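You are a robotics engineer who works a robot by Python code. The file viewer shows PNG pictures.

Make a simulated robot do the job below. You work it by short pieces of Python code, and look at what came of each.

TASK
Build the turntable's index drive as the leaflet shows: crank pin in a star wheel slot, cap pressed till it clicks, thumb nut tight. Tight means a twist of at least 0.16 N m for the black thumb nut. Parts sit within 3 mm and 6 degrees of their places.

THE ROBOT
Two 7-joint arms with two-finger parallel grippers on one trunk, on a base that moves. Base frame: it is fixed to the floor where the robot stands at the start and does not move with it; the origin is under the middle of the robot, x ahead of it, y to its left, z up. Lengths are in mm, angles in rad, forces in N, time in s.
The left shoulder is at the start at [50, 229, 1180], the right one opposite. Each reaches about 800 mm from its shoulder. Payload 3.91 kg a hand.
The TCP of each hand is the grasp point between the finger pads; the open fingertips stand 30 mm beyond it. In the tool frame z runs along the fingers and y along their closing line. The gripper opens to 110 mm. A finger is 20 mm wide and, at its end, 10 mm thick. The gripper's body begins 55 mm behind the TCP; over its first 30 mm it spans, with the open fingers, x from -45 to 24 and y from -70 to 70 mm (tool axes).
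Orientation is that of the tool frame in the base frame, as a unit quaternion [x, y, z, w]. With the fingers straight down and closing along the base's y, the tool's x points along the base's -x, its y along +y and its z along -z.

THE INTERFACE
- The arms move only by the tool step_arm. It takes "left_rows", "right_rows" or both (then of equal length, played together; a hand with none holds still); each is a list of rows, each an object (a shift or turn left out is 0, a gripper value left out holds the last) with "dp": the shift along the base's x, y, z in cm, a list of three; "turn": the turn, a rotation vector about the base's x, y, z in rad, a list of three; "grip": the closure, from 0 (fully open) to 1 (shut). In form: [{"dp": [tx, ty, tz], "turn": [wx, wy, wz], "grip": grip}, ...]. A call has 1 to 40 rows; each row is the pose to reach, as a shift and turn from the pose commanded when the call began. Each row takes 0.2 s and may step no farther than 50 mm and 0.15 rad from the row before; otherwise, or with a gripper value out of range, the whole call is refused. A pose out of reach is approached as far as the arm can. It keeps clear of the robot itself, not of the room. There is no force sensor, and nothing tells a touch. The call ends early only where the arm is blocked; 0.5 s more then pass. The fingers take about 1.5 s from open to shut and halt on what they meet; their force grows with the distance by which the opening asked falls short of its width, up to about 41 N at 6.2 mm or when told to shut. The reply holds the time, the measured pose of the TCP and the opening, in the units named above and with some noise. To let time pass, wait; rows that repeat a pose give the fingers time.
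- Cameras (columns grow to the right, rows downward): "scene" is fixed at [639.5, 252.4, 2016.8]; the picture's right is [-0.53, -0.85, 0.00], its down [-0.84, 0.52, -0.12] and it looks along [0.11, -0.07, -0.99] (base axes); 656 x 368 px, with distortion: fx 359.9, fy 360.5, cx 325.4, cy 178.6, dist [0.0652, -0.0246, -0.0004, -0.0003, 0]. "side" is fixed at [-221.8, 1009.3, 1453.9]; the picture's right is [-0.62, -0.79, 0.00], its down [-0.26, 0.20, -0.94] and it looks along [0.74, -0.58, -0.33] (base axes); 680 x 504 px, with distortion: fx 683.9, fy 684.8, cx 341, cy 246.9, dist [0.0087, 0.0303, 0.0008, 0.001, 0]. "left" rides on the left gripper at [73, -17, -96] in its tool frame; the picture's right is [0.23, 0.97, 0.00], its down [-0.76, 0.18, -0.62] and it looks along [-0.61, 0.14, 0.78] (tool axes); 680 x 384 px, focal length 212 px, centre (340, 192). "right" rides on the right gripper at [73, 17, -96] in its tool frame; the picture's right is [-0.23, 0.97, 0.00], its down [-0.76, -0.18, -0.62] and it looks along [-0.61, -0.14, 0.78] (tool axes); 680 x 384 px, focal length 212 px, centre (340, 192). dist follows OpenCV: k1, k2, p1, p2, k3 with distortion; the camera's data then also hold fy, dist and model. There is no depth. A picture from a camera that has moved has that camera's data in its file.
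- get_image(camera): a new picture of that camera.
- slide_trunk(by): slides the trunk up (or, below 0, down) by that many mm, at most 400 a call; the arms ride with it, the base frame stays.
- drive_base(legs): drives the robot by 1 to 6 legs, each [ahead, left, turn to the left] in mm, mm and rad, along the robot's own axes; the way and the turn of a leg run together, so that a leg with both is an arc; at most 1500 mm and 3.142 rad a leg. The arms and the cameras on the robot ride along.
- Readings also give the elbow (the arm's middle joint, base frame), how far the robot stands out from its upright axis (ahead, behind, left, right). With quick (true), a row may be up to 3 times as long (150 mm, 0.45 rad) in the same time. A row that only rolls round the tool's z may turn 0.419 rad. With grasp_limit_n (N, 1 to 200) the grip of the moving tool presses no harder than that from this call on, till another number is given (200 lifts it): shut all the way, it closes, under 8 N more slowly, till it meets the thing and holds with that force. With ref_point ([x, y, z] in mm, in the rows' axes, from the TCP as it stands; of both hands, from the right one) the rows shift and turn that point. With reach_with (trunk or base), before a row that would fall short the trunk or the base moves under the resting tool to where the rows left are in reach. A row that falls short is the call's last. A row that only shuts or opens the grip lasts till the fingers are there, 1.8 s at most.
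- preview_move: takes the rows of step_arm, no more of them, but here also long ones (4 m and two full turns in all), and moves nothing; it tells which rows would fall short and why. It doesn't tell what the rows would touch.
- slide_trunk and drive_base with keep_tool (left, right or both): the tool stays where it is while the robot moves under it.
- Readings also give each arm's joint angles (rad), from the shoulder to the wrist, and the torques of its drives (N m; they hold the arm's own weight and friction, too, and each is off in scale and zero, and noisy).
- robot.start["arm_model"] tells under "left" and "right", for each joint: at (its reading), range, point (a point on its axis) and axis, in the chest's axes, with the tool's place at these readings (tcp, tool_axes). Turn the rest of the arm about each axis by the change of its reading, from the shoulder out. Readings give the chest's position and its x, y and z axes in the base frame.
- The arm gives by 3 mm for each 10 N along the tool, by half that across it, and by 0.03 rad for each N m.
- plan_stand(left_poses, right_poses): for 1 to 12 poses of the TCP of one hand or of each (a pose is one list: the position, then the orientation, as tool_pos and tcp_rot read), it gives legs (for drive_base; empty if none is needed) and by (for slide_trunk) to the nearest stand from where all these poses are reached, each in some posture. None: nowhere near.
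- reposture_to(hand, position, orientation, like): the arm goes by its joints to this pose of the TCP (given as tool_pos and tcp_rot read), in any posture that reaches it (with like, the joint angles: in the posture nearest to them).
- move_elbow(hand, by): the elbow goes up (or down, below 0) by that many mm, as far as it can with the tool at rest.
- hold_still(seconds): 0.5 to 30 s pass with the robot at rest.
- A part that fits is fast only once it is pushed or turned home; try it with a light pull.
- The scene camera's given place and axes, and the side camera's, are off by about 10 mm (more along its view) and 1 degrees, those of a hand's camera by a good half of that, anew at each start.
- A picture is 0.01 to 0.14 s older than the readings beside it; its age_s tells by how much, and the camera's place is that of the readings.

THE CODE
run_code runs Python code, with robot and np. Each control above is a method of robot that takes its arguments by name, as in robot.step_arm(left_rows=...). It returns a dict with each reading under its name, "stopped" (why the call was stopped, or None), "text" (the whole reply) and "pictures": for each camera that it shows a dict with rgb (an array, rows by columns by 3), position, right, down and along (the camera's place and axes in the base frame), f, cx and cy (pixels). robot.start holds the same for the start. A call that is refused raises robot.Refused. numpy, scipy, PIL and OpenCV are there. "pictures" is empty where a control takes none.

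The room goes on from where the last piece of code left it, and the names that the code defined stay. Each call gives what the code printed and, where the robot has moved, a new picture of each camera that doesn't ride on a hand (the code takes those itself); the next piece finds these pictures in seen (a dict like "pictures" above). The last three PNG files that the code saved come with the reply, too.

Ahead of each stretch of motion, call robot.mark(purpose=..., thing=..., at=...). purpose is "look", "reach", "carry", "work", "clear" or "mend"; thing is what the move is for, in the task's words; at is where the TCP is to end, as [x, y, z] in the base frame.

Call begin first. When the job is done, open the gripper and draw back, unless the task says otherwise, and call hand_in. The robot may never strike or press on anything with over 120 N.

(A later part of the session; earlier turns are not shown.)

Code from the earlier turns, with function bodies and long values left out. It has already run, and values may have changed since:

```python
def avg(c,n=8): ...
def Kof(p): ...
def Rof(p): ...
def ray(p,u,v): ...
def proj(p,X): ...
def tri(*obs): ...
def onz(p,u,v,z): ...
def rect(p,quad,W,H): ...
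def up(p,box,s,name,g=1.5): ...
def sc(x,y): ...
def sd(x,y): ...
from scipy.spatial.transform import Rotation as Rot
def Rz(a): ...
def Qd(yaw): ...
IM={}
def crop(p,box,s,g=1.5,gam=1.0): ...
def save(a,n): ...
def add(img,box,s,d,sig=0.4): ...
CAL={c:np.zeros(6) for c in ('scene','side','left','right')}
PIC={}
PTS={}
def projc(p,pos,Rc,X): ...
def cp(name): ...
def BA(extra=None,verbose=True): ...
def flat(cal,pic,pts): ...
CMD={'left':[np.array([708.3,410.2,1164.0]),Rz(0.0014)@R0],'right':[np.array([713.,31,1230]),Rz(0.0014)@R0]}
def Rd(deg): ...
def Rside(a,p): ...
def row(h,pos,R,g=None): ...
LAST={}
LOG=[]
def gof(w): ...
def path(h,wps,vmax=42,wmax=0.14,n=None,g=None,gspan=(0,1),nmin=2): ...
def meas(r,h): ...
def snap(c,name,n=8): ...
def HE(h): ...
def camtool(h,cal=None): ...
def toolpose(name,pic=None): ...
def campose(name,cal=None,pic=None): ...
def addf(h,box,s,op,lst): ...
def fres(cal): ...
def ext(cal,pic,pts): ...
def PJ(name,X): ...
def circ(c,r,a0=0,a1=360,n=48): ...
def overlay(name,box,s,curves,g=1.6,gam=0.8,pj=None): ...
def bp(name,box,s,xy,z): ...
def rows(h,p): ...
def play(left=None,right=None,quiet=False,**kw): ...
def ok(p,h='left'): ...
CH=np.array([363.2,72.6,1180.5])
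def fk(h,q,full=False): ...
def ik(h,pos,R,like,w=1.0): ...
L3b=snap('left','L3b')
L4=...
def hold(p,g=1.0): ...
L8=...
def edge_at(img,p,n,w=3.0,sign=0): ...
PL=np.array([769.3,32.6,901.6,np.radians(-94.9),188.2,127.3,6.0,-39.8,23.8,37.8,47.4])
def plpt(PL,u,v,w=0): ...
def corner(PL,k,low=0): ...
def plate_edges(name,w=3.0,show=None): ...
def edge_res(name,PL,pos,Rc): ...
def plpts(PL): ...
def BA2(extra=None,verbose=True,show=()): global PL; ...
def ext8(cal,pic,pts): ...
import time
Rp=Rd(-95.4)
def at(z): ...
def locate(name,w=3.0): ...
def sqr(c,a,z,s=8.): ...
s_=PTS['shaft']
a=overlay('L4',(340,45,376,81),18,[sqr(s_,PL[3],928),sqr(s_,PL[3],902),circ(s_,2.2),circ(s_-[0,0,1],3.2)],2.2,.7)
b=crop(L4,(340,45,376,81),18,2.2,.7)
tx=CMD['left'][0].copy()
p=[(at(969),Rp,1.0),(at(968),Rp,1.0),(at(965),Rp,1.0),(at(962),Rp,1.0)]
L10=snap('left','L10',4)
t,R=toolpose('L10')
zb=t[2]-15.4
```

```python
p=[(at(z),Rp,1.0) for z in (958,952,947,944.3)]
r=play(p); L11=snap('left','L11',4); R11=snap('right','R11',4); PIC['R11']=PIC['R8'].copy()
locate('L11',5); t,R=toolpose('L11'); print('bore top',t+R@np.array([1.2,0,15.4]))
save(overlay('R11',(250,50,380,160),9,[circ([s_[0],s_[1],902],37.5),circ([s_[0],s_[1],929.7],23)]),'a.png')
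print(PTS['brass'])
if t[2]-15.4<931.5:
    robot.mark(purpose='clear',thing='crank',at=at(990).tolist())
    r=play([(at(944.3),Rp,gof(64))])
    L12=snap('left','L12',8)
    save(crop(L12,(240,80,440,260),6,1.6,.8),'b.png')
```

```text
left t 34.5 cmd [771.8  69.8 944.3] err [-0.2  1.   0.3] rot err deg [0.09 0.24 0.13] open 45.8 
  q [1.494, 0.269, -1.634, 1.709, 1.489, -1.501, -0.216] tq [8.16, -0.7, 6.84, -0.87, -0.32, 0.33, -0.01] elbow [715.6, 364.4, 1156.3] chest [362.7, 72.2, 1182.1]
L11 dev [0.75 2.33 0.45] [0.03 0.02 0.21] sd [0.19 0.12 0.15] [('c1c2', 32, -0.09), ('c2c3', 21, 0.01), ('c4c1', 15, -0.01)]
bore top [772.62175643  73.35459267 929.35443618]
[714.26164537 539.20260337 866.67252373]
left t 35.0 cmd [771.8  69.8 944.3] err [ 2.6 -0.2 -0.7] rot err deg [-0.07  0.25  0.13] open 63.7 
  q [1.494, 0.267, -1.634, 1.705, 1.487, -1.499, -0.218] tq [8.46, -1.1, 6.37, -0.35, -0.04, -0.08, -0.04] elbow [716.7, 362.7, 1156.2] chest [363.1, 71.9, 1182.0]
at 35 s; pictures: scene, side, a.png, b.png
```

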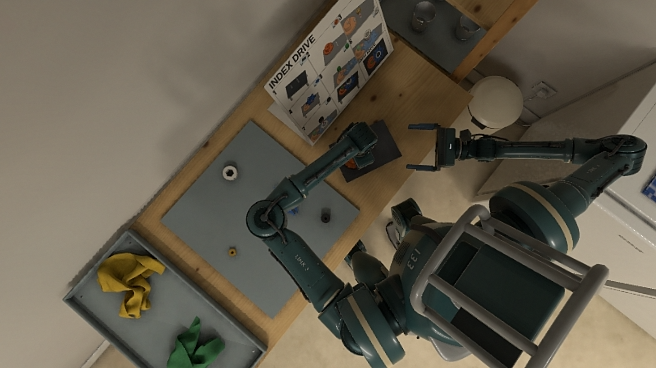

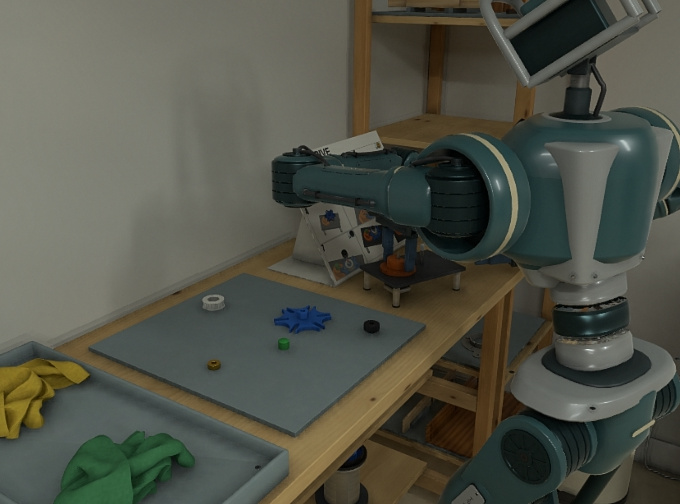

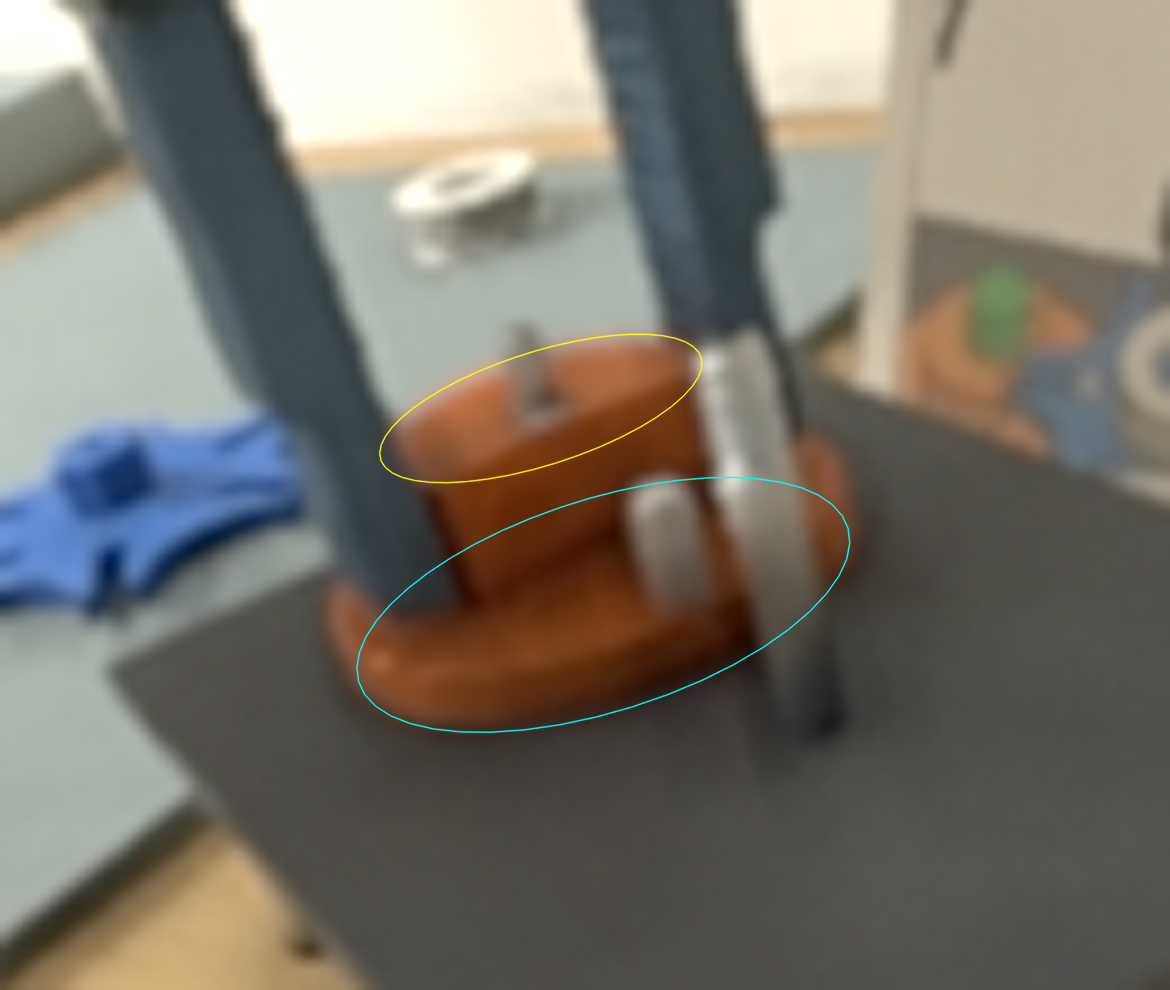

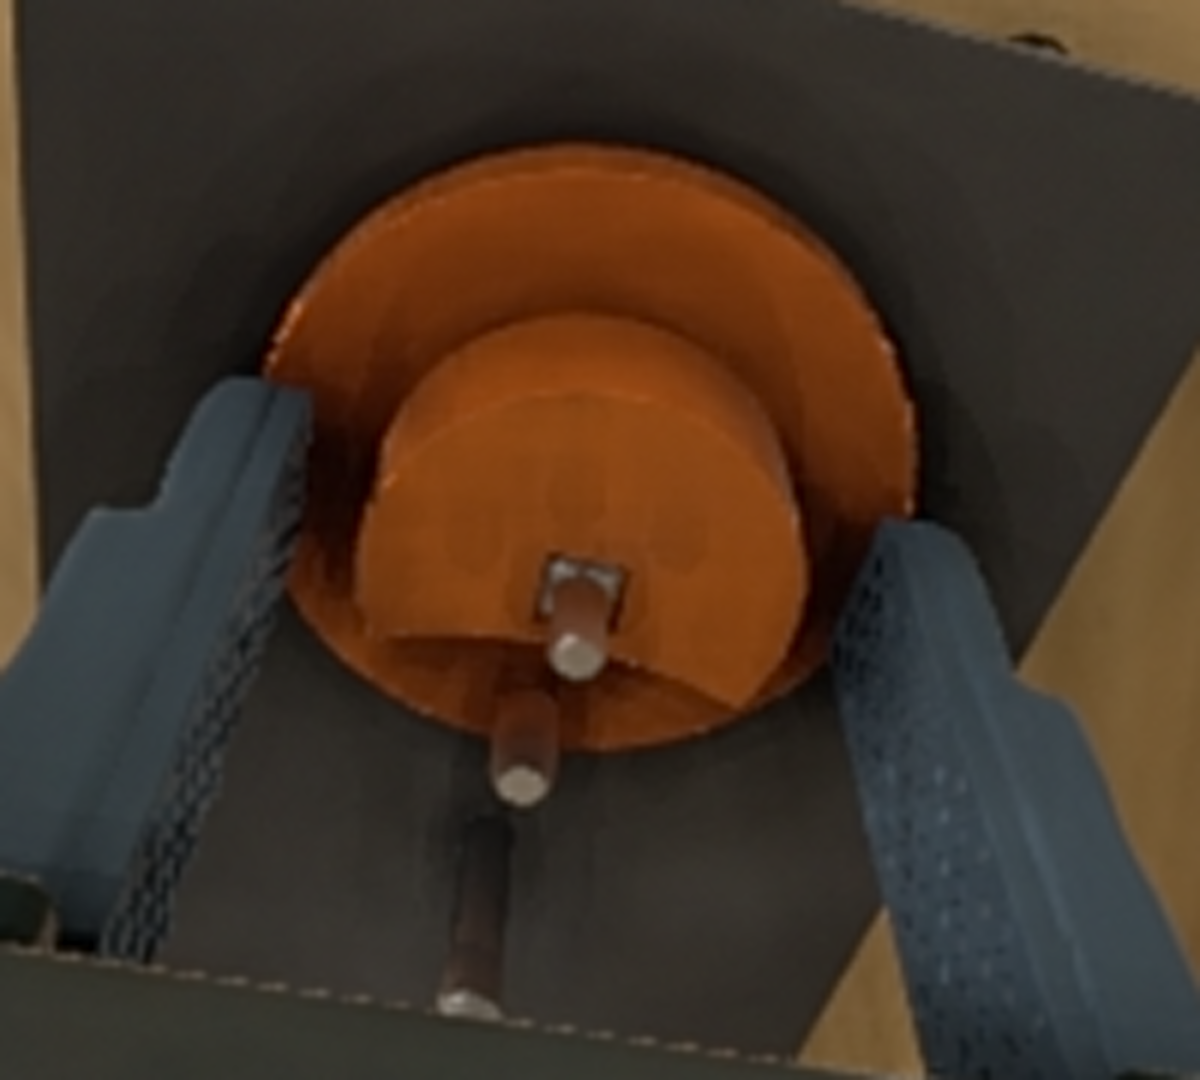

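```python
b=PTS['brass']; Rb=Rd(-95)
p=path('left',[(at(985)+[0,3,0],Rb),([750,280,1000],Rb),([b[0],b[1]-25,935],Rb),([b[0],b[1],908],Rb)],g=gof(42),gspan=(.3,.8))
robot.mark(purpose='reach',thing='brass spacer',at=[b[0],b[1],888])
if ok(p):
    r=play(p); L13=snap('left','L13'); R13=snap('right','R13')
    save(overlay('L13',(270,110,410,230),9,[circ(b,11),circ(b,4.3),circ([b[0],b[1],856.4],11)]),'a.png')
    save(crop(R13,(250,50,380,160),9,1.6,.8),'b.png')
```

```text
18 every row is in reach
left t 39.1 cmd [714.3 539.2 908. ] err [ 0.8 -0.1  1.4] rot err deg [-0.16  0.01  0.22] open 42.0 
  q [1.325, 1.567, -1.597, 1.876, 1.489, -1.311, -1.337] tq [3.23, 1.22, 6.31, -0.38, -0.1, -0.02, -0.03] elbow [436.3, 609.9, 1174.7] chest [363.1, 72.5, 1182.9]
at 39 s; pictures: scene, side, a.png, b.png
```

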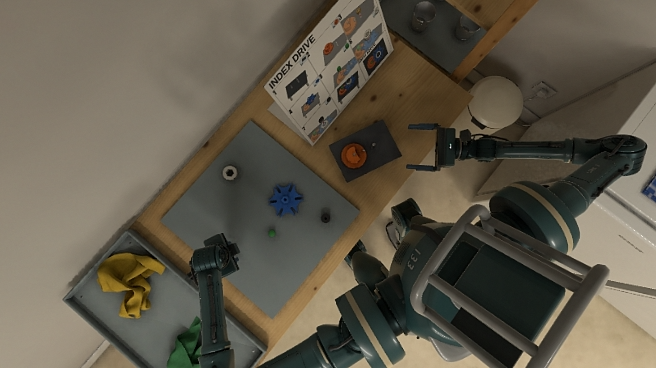

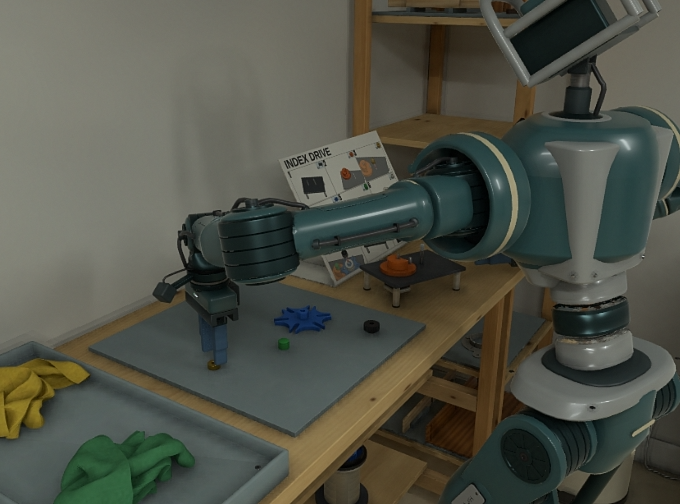

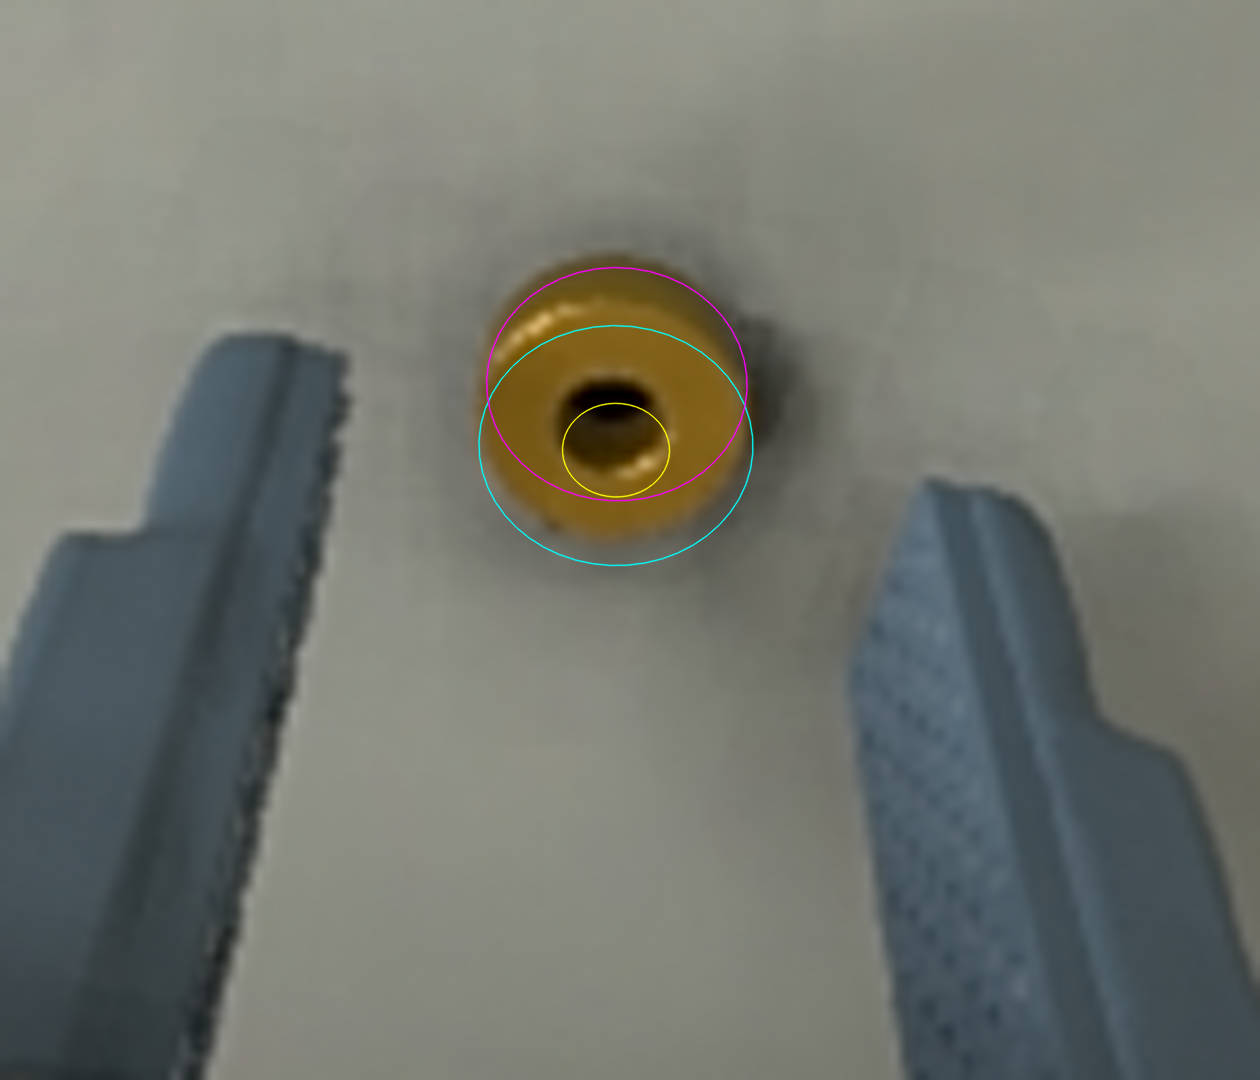

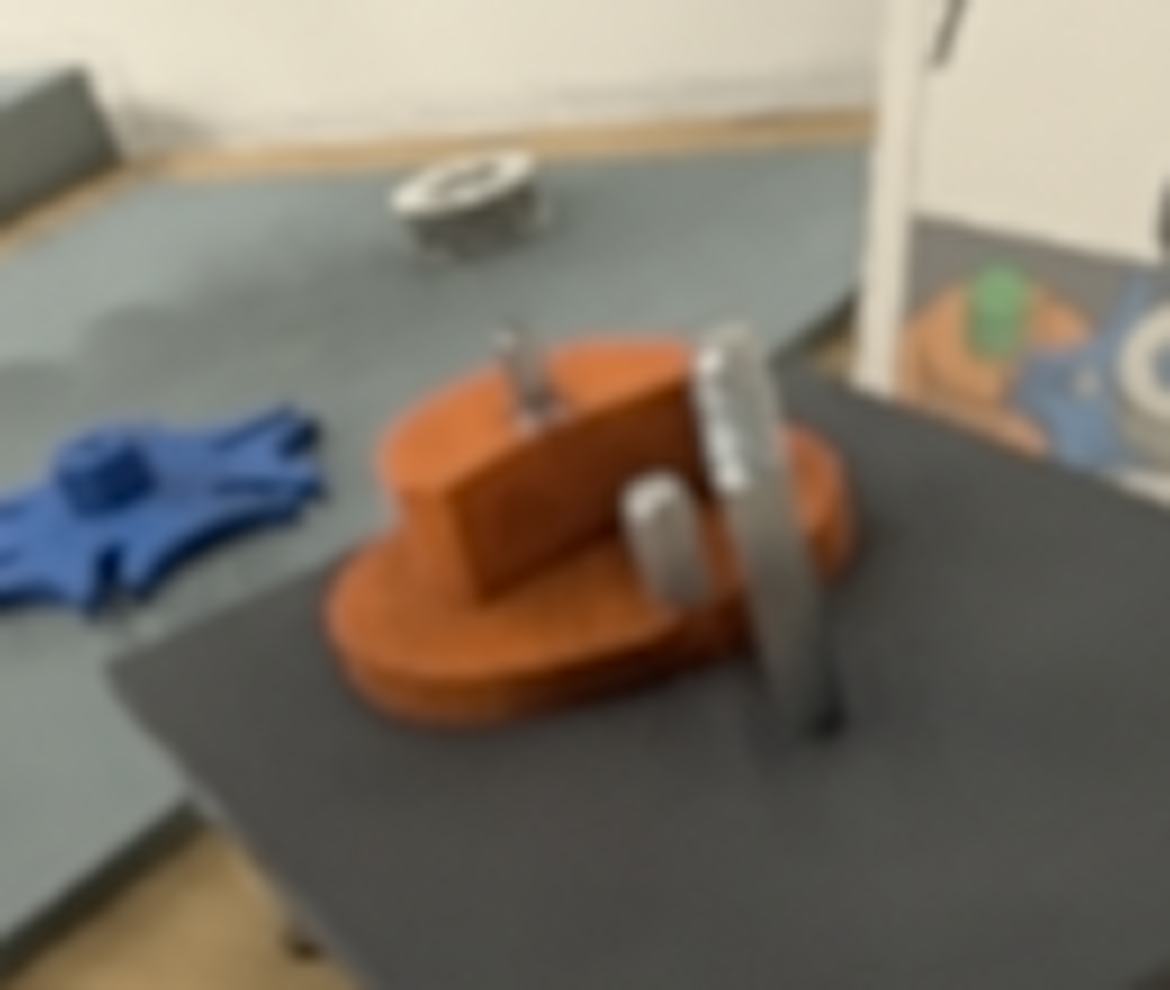

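```python
RD={'L1':[709.1,410,1164.2],'L3b':[759.8,331.4,1048.9],'R1':[712.7,31.0,1230.6]}
for n_,i in dict(L2=0,L3=1,L4=3,L5=4,L6=5,L8=7,L9=8,L10=9,L11=10,L12=11,L13=12).items(): RD[n_]=LOG[i][0]['left_tool_pos']
RD['R2']=LOG[0][0]['right_tool_pos']; RD['R8']=LOG[7][0]['right_tool_pos']
def rdev(n_):
    p=IM[n_]; h=p['cam']; c=p['cmd']
    return 0.5*((np.array(RD[n_])-c[0])+(p['position']-c[1]@HE(h)-c[0]))
for n_ in RD: print(n_,rdev(n_).round(1),PIC.get(n_,np.zeros(6))[:3].round(1))
_snap2=snap
def snap(c,name,n=8):
    q=_snap2(c,name,n)
    if c in CMD: RD[name]=LAST[c+'_tool_pos']
    return q
PSIG=np.array([1.3,1.3,1.3,.0025,.0025,.0025])
add('L12',(240,80),6,dict(shaft=(577,657),pinP=(521,785)),0.2)
add('R8',(250,50),9,dict(pinP=(650,492)),0.5)
add('L9',(260,90),4,dict(post=(250,592)),0.35); add('L10',(260,90),4,dict(post=(244,617)),0.35)
add('L13',(270,110),9,dict(brass=(612,426)),0.25)
locate('L12',5)
for n_ in ('L9','L10','L12'): plate_edges(n_)
def ext9(cal,pic,pts):
    return np.concatenate([ext8(cal,pic,pts)]+[(pic[n_][:3]-rdev(n_))/0.6 for n_ in pic if n_ in RD]+[[(pts['pinP'][2]-pts['c1'][2]-(pts['pin'][2]-pts['m2'][2]))/1.0]])
t0=time.time(); BA2(ext9,show=['h8','brass','pinP','star','green','nut','white','m1','m2','m3','m4']); print(time.time()-t0)
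t,R=toolpose('L8'); print('bore in tool',R.T@(PTS['h8']-t)); bt=R.T@(PTS['h8']-t)
for n_ in ('L9','L10'): t,R=toolpose(n_); print(n_,t+R@bt-PTS['shaft'])
print(camtool('left')[0],fres(CAL).round(1)[:7])
```

```text
L1 [ 0.3 -0.4 -0.1] [ 0.1 -0.4 -0.1]
L3b [-0.2  1.  -1. ] [-0.1  0.4  0.3]
R1 [ 0.1 -0.4 -0.5] [ 0.1  1.1 -0.3]
L2 [ 0.1  1.6 -0.6] [-0.1  0.8  0.3]
L3 [-0.7  0.2 -1.6] [-0.5  0.1 -0.1]
L4 [-0.1 -0.7 -0.5] [-0.3 -0.1  0.2]
L5 [ 0.7  0.1 -1.2] [ 0.5 -1.  -0.6]
L6 [ 1.1  0.1 -0.5] [ 0.8 -0.2  0.9]
L8 [ 1.3 -2.3 -0.7] [ 1.2 -0.3 -0.7]
L9 [-1.  -0.6  1.4] [0.2 1.7 1.9]
L10 [-0.7  0.1 -0.3] [0.7 2.6 0.4]
L11 [-0.7  0.6 -0.3] [0.7 2.3 0.5]
L12 [ 1.8 -0.1 -0.9] [0. 0. 0.]
L13 [ 0.6 -0.6  0.8] [0. 0. 0.]
R2 [-0.7 -0.8  0.8] [-0.6 -0.3  0. ]
R8 [-0.8 -0.7  0.8] [-0.9 -0.   0. ]
L12 dev [ 1.76  1.43 -0.72] [0.01 0.02 0.18] sd [0.19 0.12 0.14] [('c1c2', 33, -0.13), ('c2c3', 17, 0.0), ('c4c1', 14, 0.01)]
left cal [ 0.7 -4.3 -0.3] [-0.29  0.42 -0.48]
PL [768.69  32.49 902.04  -1.66 187.32 128.17   7.26 -39.48  23.95  37.05
  47.07] -95.07 [0.25 0.28 0.43 0.   0.42 0.27 0.42 0.19 0.34 0.3  0.35]
shaft [772.18  71.82 939.09]
post [766.58   8.63 949.11]
h8 [773.21  72.33 971.79]
brass [714.22 539.78 865.95]
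pinP [769.35  40.5  924.93]
star [768.45 320.01 878.92]
green [700.99 407.96 871.31]
nut [655.39 242.69 874.27]
white [929.49 425.47 873.57]
m1 [1048.53  287.67  855.99]
m2 [617.61 138.08 856.65]
m3 [482.4  531.95 855.64]
m4 [916.5  679.75 855.65]
L1 rms 0.47 [('c2', [-1.7, 0.2])] [ 0.1 -0.5 -0. ] [0.08 0.08 0.01] [0.08, -0.11, 0.0, -0.05]
L3b rms 0.25 [] [ 0.   0.5 -0.1] [-0.17 -0.01 -0.  ] [0.12, 0.04]
L4 rms 0.31 [('c2', [0.9, 0.1])] [-0.3 -0.4 -0.2] [ 0.09  0.16 -0.13] [0.06, -0.04, 0.04]
L8 rms 0.19 [] [ 1.1 -1.5 -1.2] [ 0.07 -0.05  0.  ] [0.05, -0.0, 0.04, -0.03]
R1 rms 0.25 [] [-0.   0.2 -0.6] [0.11 0.06 0.1 ] [-0.01, -0.27, 0.21, -0.03]
R2 rms 0.52 [('c3', [-1.8, -0.6])] [-0.9 -1.   0.3] [-0.04  0.09  0.09] [-0.19, -0.06, -0.23]
R8 rms 0.23 [] [-1.3 -0.8  0.4] [-0.01 -0.    0.03] [-0.0, -0.06, -0.13]
S0 rms 0.33 [('shaft', [0.4, -0.9]), ('post', [0.4, -1.5])] [0. 0. 0.] [0. 0. 0.] [0.07, 0.03, 0.33, 0.32]
L9 rms 0.24 [] [-0.1  0.6  1.5] [ 0.08 -0.13  0.07] [-0.04, 0.01, 0.05, -0.03]
L10 rms 0.36 [] [0.1 1.5 0. ] [-0.21  0.04  0.03] [-0.08, 0.15, -0.12, 0.1]
L12 rms 0.1 [] [ 1.6  0.4 -1. ] [0.06 0.03 0.09] [-0.18, 0.03, 0.05]
D0 rms 0.22 [] [0. 0. 0.] [0. 0. 0.] 
L2 rms 0.36 [] [-0.   1.3 -0.3] [-0.01  0.02 -0.02] 
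L3 rms 0.15 [] [-0.5  0.2 -1.3] [-0.   -0.    0.01] 
L5 rms 0.04 [] [ 0.8 -0.5 -1.4] [-0.03 -0.01 -0.  ] 
L6 rms 0.16 [] [ 1.2  0.3 -0. ] [ 0. -0.  0.] 
L13 rms 0.04 [] [ 0.4 -0.7  0.9] [-0.01  0.01  0.  ] 
21.173837900161743
bore in tool [ 1.51365610e+00 -1.20317161e-02  1.50191461e+01]
L9 [-1.15860233  1.79785014 15.39027599]
L10 [-0.15293927  0.96061631  7.90937477]
[ 76.58197819 -17.11658318 -93.55762776] [[-1.4 -0.1]
 [-0.6 -0.3]
 [ 1.1  0.6]
 [ 0.4  0.7]
 [ 0.4  0.4]
 [-0.4  0. ]
 [-0.4 -0.6]]
at 39 s; pictures: none, as the robot has not moved
```

```python
g0=np.array([714.0,540.0,887.6])
p=path('left',[(g0,Rb)],vmax=10,g=gof(34))
p+=[(g0,Rb,None),(g0,Rb,1.0),(g0,Rb,1.0)]
r=play(p); L14=snap('left','L14')
robot.mark(purpose='carry',thing='brass spacer',at=[766.6,8.6,934])
r=play(hold(path('left',[(g0+[2,-8,30],Rb)],vmax=14))); L15=snap('left','L15')
save(np.hstack([crop(L14,(300,125,380,205),8,1.6,.8),crop(L15,(300,125,380,205),8,1.6,.8)]),'a.png')
```

```text
left t 41.1 cmd [714.  540.  887.6] err [-1.4  0.3  1.9] rot err deg [-0.08  0.08  0.06] open 19.9 
  q [1.286, 1.557, -1.621, 1.857, 1.471, -1.25, -1.339] tq [2.92, 1.91, 5.43, -0.6, -0.06, 0.18, -0.04] elbow [437.0, 610.9, 1174.5] chest [362.9, 72.2, 1182.9]
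left t 42.4 cmd [716.  532.  917.6] err [-1.6 -0.5  1. ] rot err deg [-0.25 -0.07  0.06] open 19.1 
  q [1.323, 1.569, -1.566, 1.901, 1.492, -1.34, -1.316] tq [3.35, 1.39, 6.26, -1.02, 0.03, -0.02, -0.1] elbow [435.2, 611.4, 1178.3] chest [363.1, 72.5, 1182.9]
at 42 s; pictures: scene, side, a.png
```

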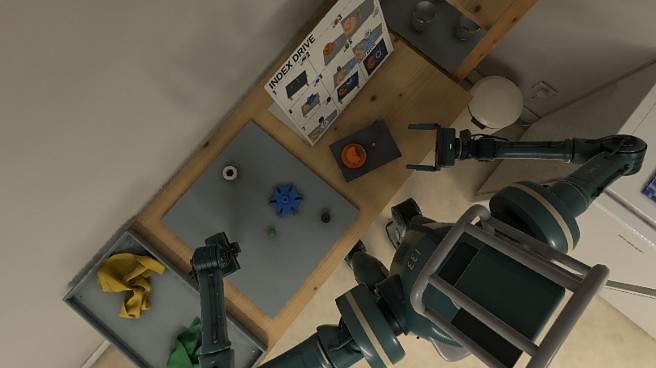

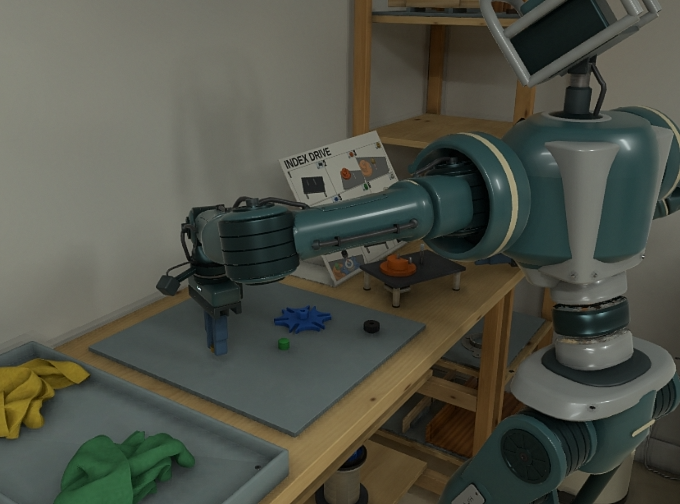

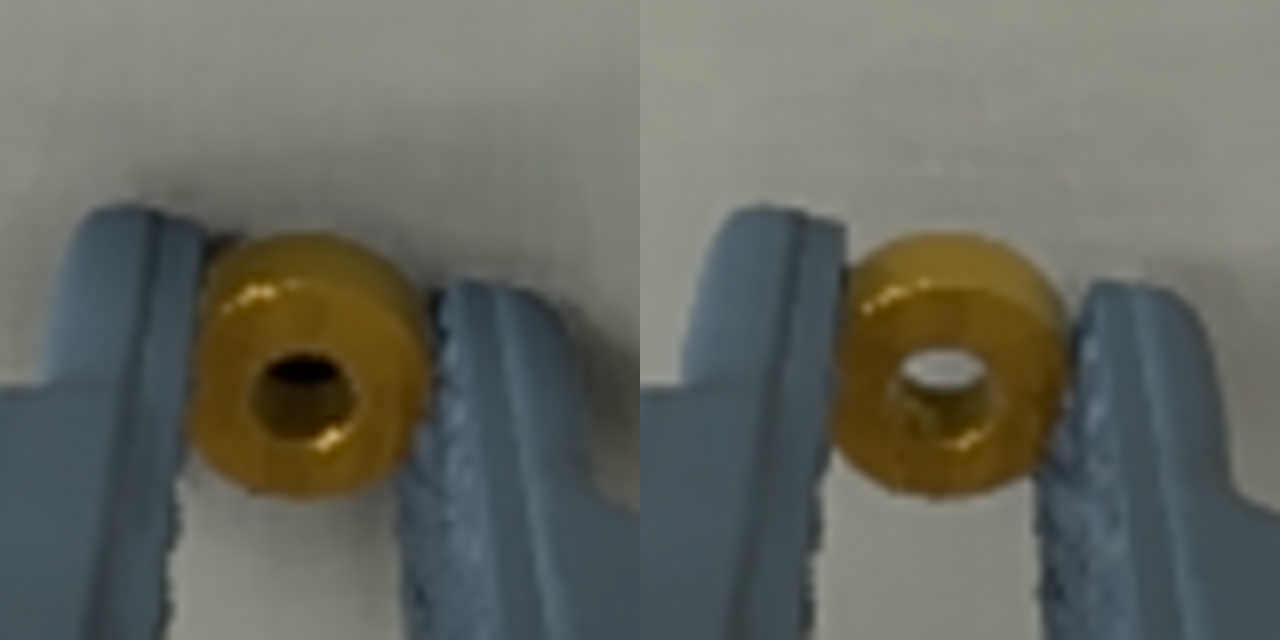

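```python
po=PTS['post']; t1=np.array([po[0]-.3,po[1]-1.2,986.])
p=hold(path('left',[([735,420,975],Rb),([760,150,1010],Rb),(t1+[0,8,20],Rb),(t1,Rb)],vmax=38))
p=p[:-1]+hold([(t1+[0,0,1.5],Rb),(t1,Rb)])
if ok(p):
    r=play(p); L16=snap('left','L16'); R16=snap('right','R16'); PIC['R16']=PIC['R8'].copy(); D16=snap('side','D16',12)
    locate('L16',4)
    save(overlay('L16',(295,115,385,205),12,[circ(po,3),circ(po-[0,0,47],4)],1.8),'a.png')
    save(overlay('R16',(295,45,365,115),14,[circ(po,3),circ(po-[0,0,2],4)],1.5),'b.png')
```

```text
19 every row is in reach
left t 46.6 cmd [766.3   7.4 986. ] err [ 1.1  0.9 -0.4] rot err deg [-0.08 -0.08  0.06] open 19.1 
  q [1.503, 0.079, -1.522, 1.574, 1.503, -1.613, -0.164] tq [8.38, -0.32, 6.47, -0.25, -0.01, 0.0, -0.07] elbow [723.3, 305.3, 1164.3] chest [363.2, 72.4, 1182.9]
L16 dev [ 0.6   1.44 -1.46] [-0.01 -0.01  0.02] sd [0.26 0.43 0.21] [('c2c3', 27, 0.03), ('c3c4', 15, -0.01), ('c4c1', 30, 0.02)]
at 47 s; pictures: scene, side, a.png, b.png
```

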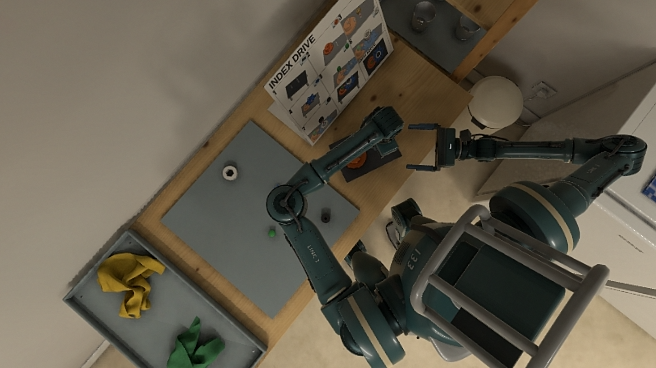

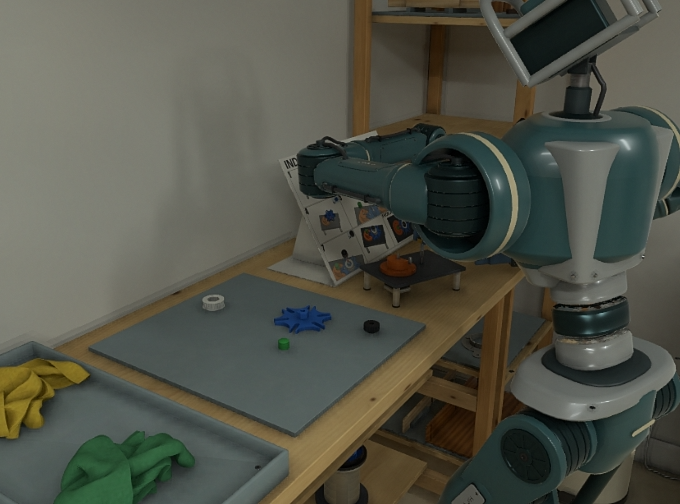

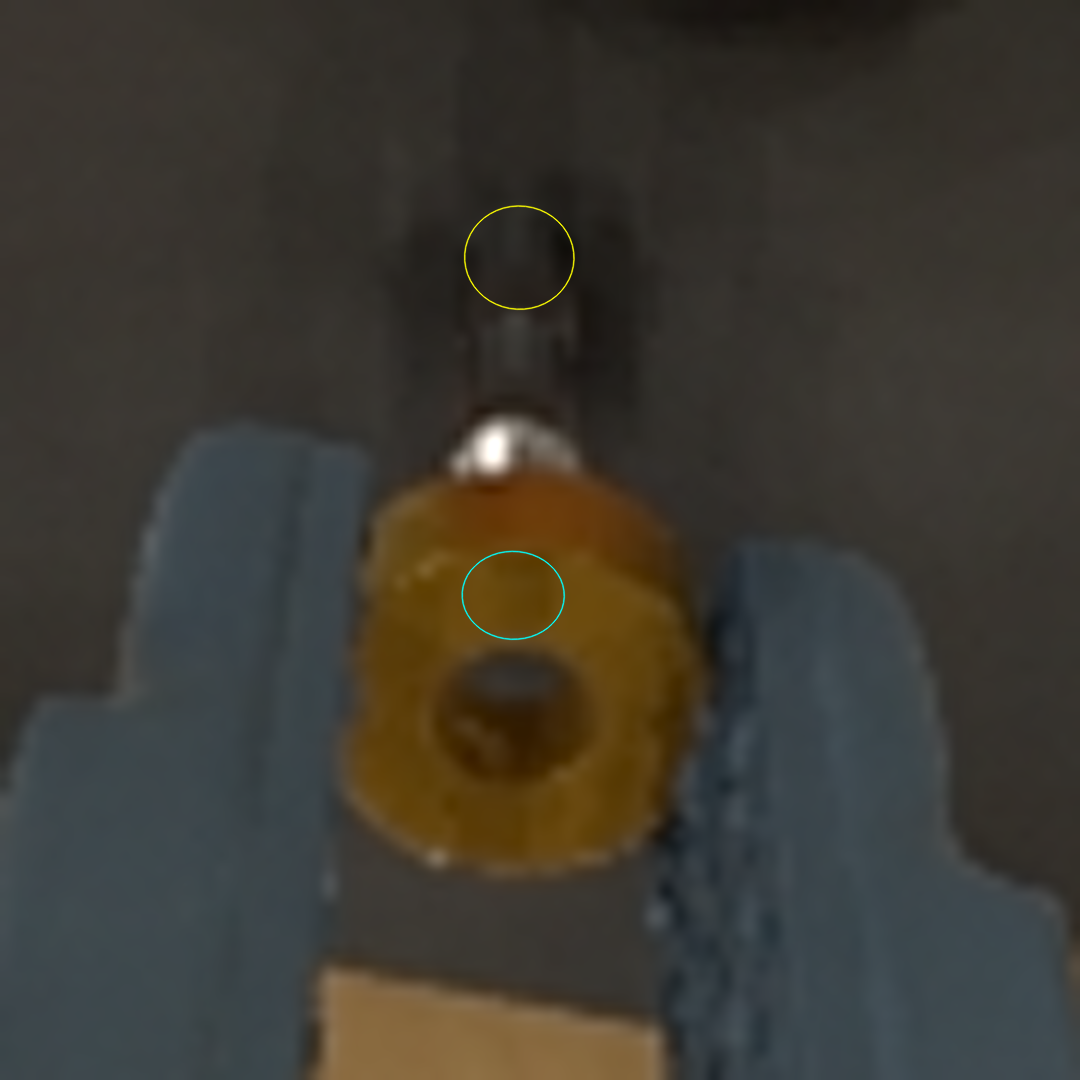

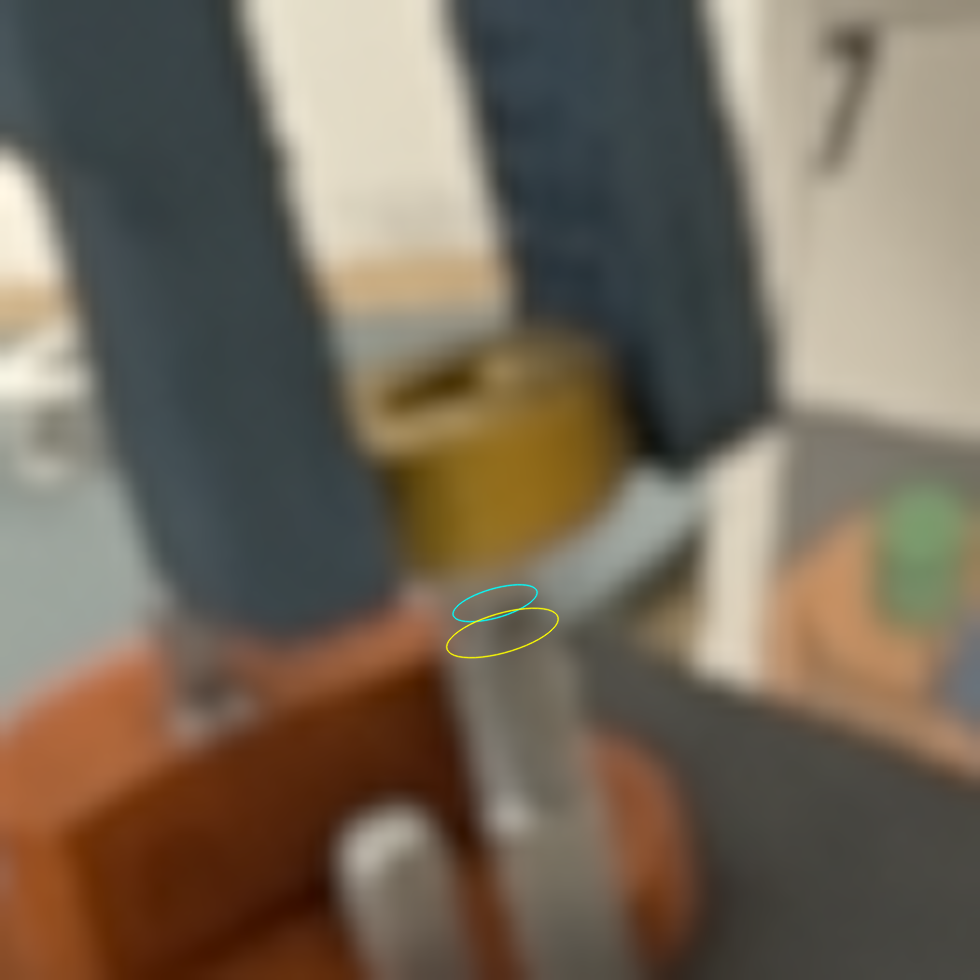

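```python
def uvof(box,s,xy): return (box[0]+(xy[0]+.5)/s-.5,box[1]+(xy[1]+.5)/s-.5)
X,e=tri((cp('L16'),uvof((295,115),12,(513,718))),(cp('R16'),uvof((295,45),14,(446,388))))
t,R=toolpose('L16'); print(X,e,'rel post',X-po,'tool',R.T@(X-t))
for z in (961.5,962.5,963.5): 
    Y=bp('L16',(295,115),12,(513,718),z); print(z,(Y-po).round(2),(R.T@(Y-t)).round(2),((PJ('R16',Y)[0]-[295,45]+.5)*14).round())
Y=bp('L16',(295,115),12,(513,718),X[2])
save(np.hstack([overlay('L16',(315,145,362,195),14,[circ(Y,11),circ(Y,4.4),circ(Y-[0,0,10],11),circ(Y-[0,0,10],4.4)],2.2),overlay('R16',(303,55,350,105),14,[circ(Y,11),circ(Y,4.4),circ(Y-[0,0,10],11),circ(po-[0,0,15],4.)],1.6)]),'a.png')
```

```text
[766.84901412   8.9587694  962.57342161] [0.22151061093070346, 0.22151061093066046] rel post [ 0.27297945  0.32552011 13.46528521] tool [ 0.08716194 -0.04222919 21.97114361]
961.5 [ 0.17 -0.26 12.39] [-0.5  -0.09 23.04] [452. 410.]
962.5 [ 0.08  0.41 13.39] [ 0.16 -0.24 22.04] [441. 393.]
963.5 [-0.    1.08 14.39] [ 0.82 -0.38 21.04] [430. 376.]
at 47 s; pictures: a.png
```

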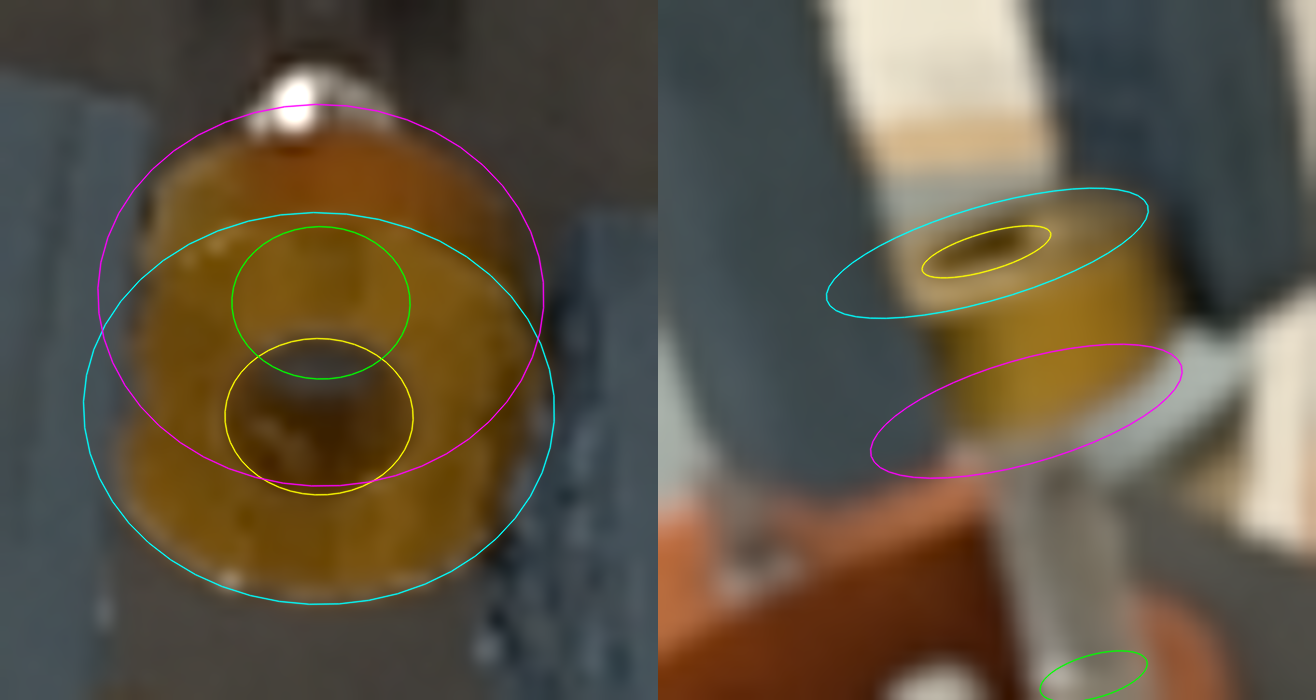

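```python
tx=CMD['left'][0].copy(); tx[:2]+=[-0.2,-0.2]
r=play(hold([(at(z),Rb) for z in (984,981,978,975,972)])); L17=snap('left','L17',4); R17=snap('right','R17',4); PIC['R17']=PIC['R8'].copy()
locate('L17',4); t,R=toolpose('L17'); Y=t+R@np.array([0.1,-.1,22]); print(Y-po)
save(np.hstack([overlay('L17',(315,145,362,195),14,[circ(po,2.5)],2.2),overlay('R17',(303,65,350,115),14,[circ(Y,11)],1.6)]),'a.png')
```

```text
left t 48.0 cmd [766.1   7.2 972. ] err [-0.2  0.8  0.5] rot err deg [-0.25 -0.07  0.06] open 19.1 
  q [1.484, 0.082, -1.536, 1.574, 1.482, -1.595, -0.166] tq [8.52, -1.66, 6.69, -0.41, -0.02, -0.01, -0.03] elbow [722.6, 305.5, 1156.2] chest [363.2, 72.5, 1182.9]
L17 dev [0.58 2.06 0.46] [-0.02 -0.01  0.04] sd [0.24 0.42 0.19] [('c2c3', 28, -0.01), ('c3c4', 16, -0.01), ('c4c1', 30, -0.01)]
[-0.00338708  0.76083394  1.35597837]
at 48 s; pictures: scene, side, a.png
```

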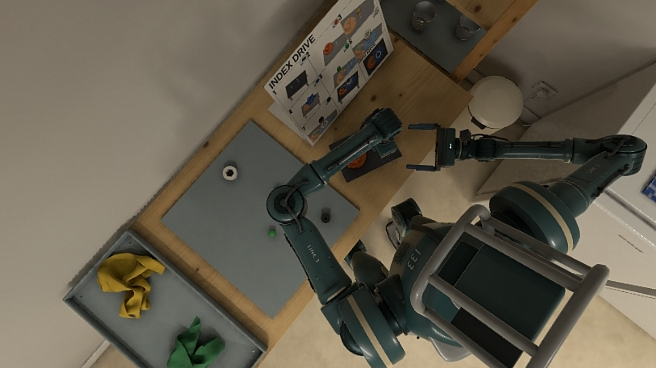

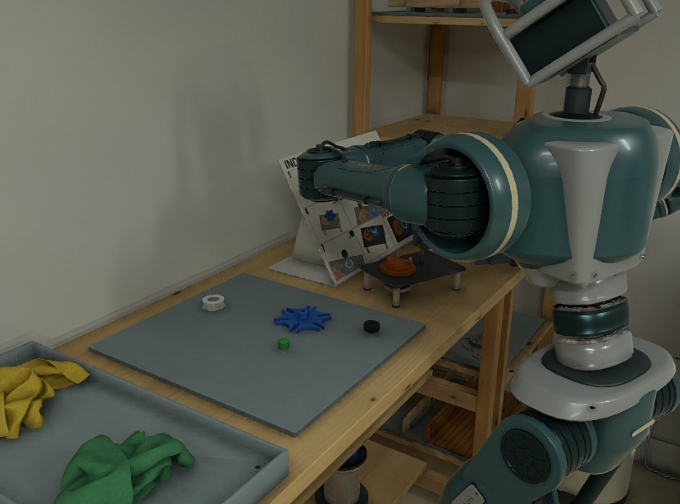

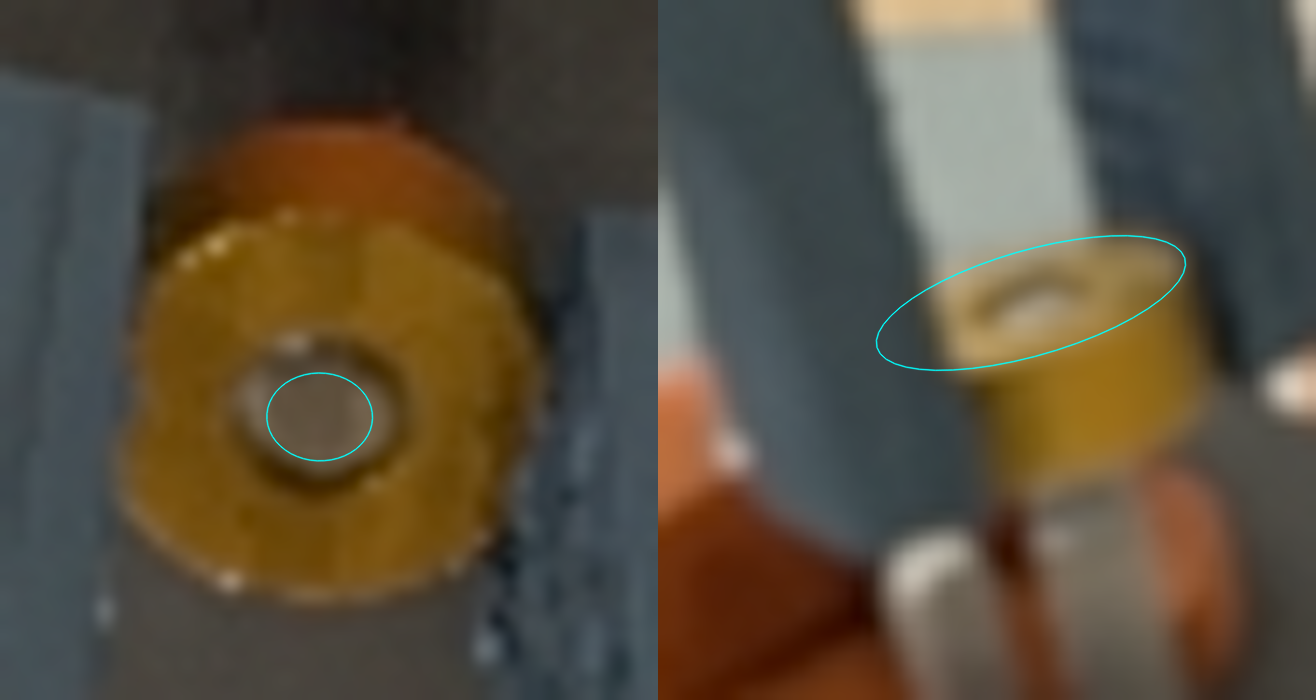

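```python
r=play(hold([(at(z),Rb) for z in (967,959,950,942,936,933.4)])); L18=snap('left','L18',4); R18=snap('right','R18',4); PIC['R18']=PIC['R8'].copy()
locate('L18',4); t,R=toolpose('L18'); Y=t+R@np.array([0.1,-.1,22]); print(Y,Y-po)
if Y[2]<913.5:
    robot.mark(purpose='clear',thing='brass spacer',at=at(995).tolist())
    r=play([(at(933.4),Rb,gof(36))]); R19=snap('right','R19',4); L19=snap('left','L19'); PIC['R19']=PIC['R8'].copy()
    save(np.hstack([crop(L19,(300,130,380,210),8,2.0,.8),overlay('R19',(300,80,380,160),8,[circ([po[0],po[1],902],11)],1.8)]),'a.png')
st=PTS['star']; B=(280,45)
tips=[(248,46),(303,57),(445,186),(462,242),(427,413),(394,453),(250,510),(208,503),(73,411),(53,365),(50,181),(79,131)]
for z in (864,866):
    Q=np.array([bp('L3b',B,5,q,z) for q in tips]); M=(Q[::2]+Q[1::2])/2; c_=M.mean(0)
    an=np.degrees(np.arctan2(*(M-c_)[:,1::-1].T)); print(z,c_.round(1),an.round(1),(an%60).mean().round(2),np.linalg.norm(M-c_,axis=1).round(1),np.linalg.norm(Q[::2]-Q[1::2],axis=1).round(1))
```

```text
left t 49.3 cmd [766.1   7.2 933.4] err [ 1.4 -0.8  0.1] rot err deg [-0.08 -0.08  0.22] open 19.1 
  q [1.433, 0.075, -1.6, 1.555, 1.431, -1.527, -0.169] tq [7.41, -2.53, 5.92, -0.12, 0.31, 0.14, -0.07] elbow [723.3, 305.9, 1137.5] chest [363.2, 72.7, 1182.4]
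L18 dev [0.37 1.31 0.44] [-0.02 -0.03  0.06] sd [0.16 0.35 0.13] [('c2c3', 27, 0.03), ('c3c4', 17, 0.02), ('c4c1', 28, -0.02)]
[766.36679243   8.63861117 911.83832007] [-2.09242240e-01  5.36188099e-03 -3.72698163e+01]
left t 49.9 cmd [766.1   7.2 933.4] err [ 0.6 -1.4  1.1] rot err deg [-0.08 -0.08  0.06] open 36.3 
  q [1.433, 0.072, -1.6, 1.553, 1.433, -1.527, -0.169] tq [7.15, -0.63, 5.71, 0.4, 0.14, -0.18, -0.02] elbow [719.4, 304.4, 1139.4] chest [362.9, 73.0, 1182.5]
864 [768.4 319.9 864. ] [-174.   127.1   65.7    5.9  -53.5 -115. ] 6.01 [55.4 54.5 54.6 56.2 54.8 54.4] [12.4 13.5 14.2 12.2 13.  13.3]
866 [767.8 319.9 866. ] [-174.   127.1   65.7    5.9  -53.5 -115. ] 6.01 [55.  54.1 54.3 55.8 54.4 54. ] [12.3 13.4 14.1 12.1 12.9 13.2]
at 50 s; pictures: scene, side, a.png
```

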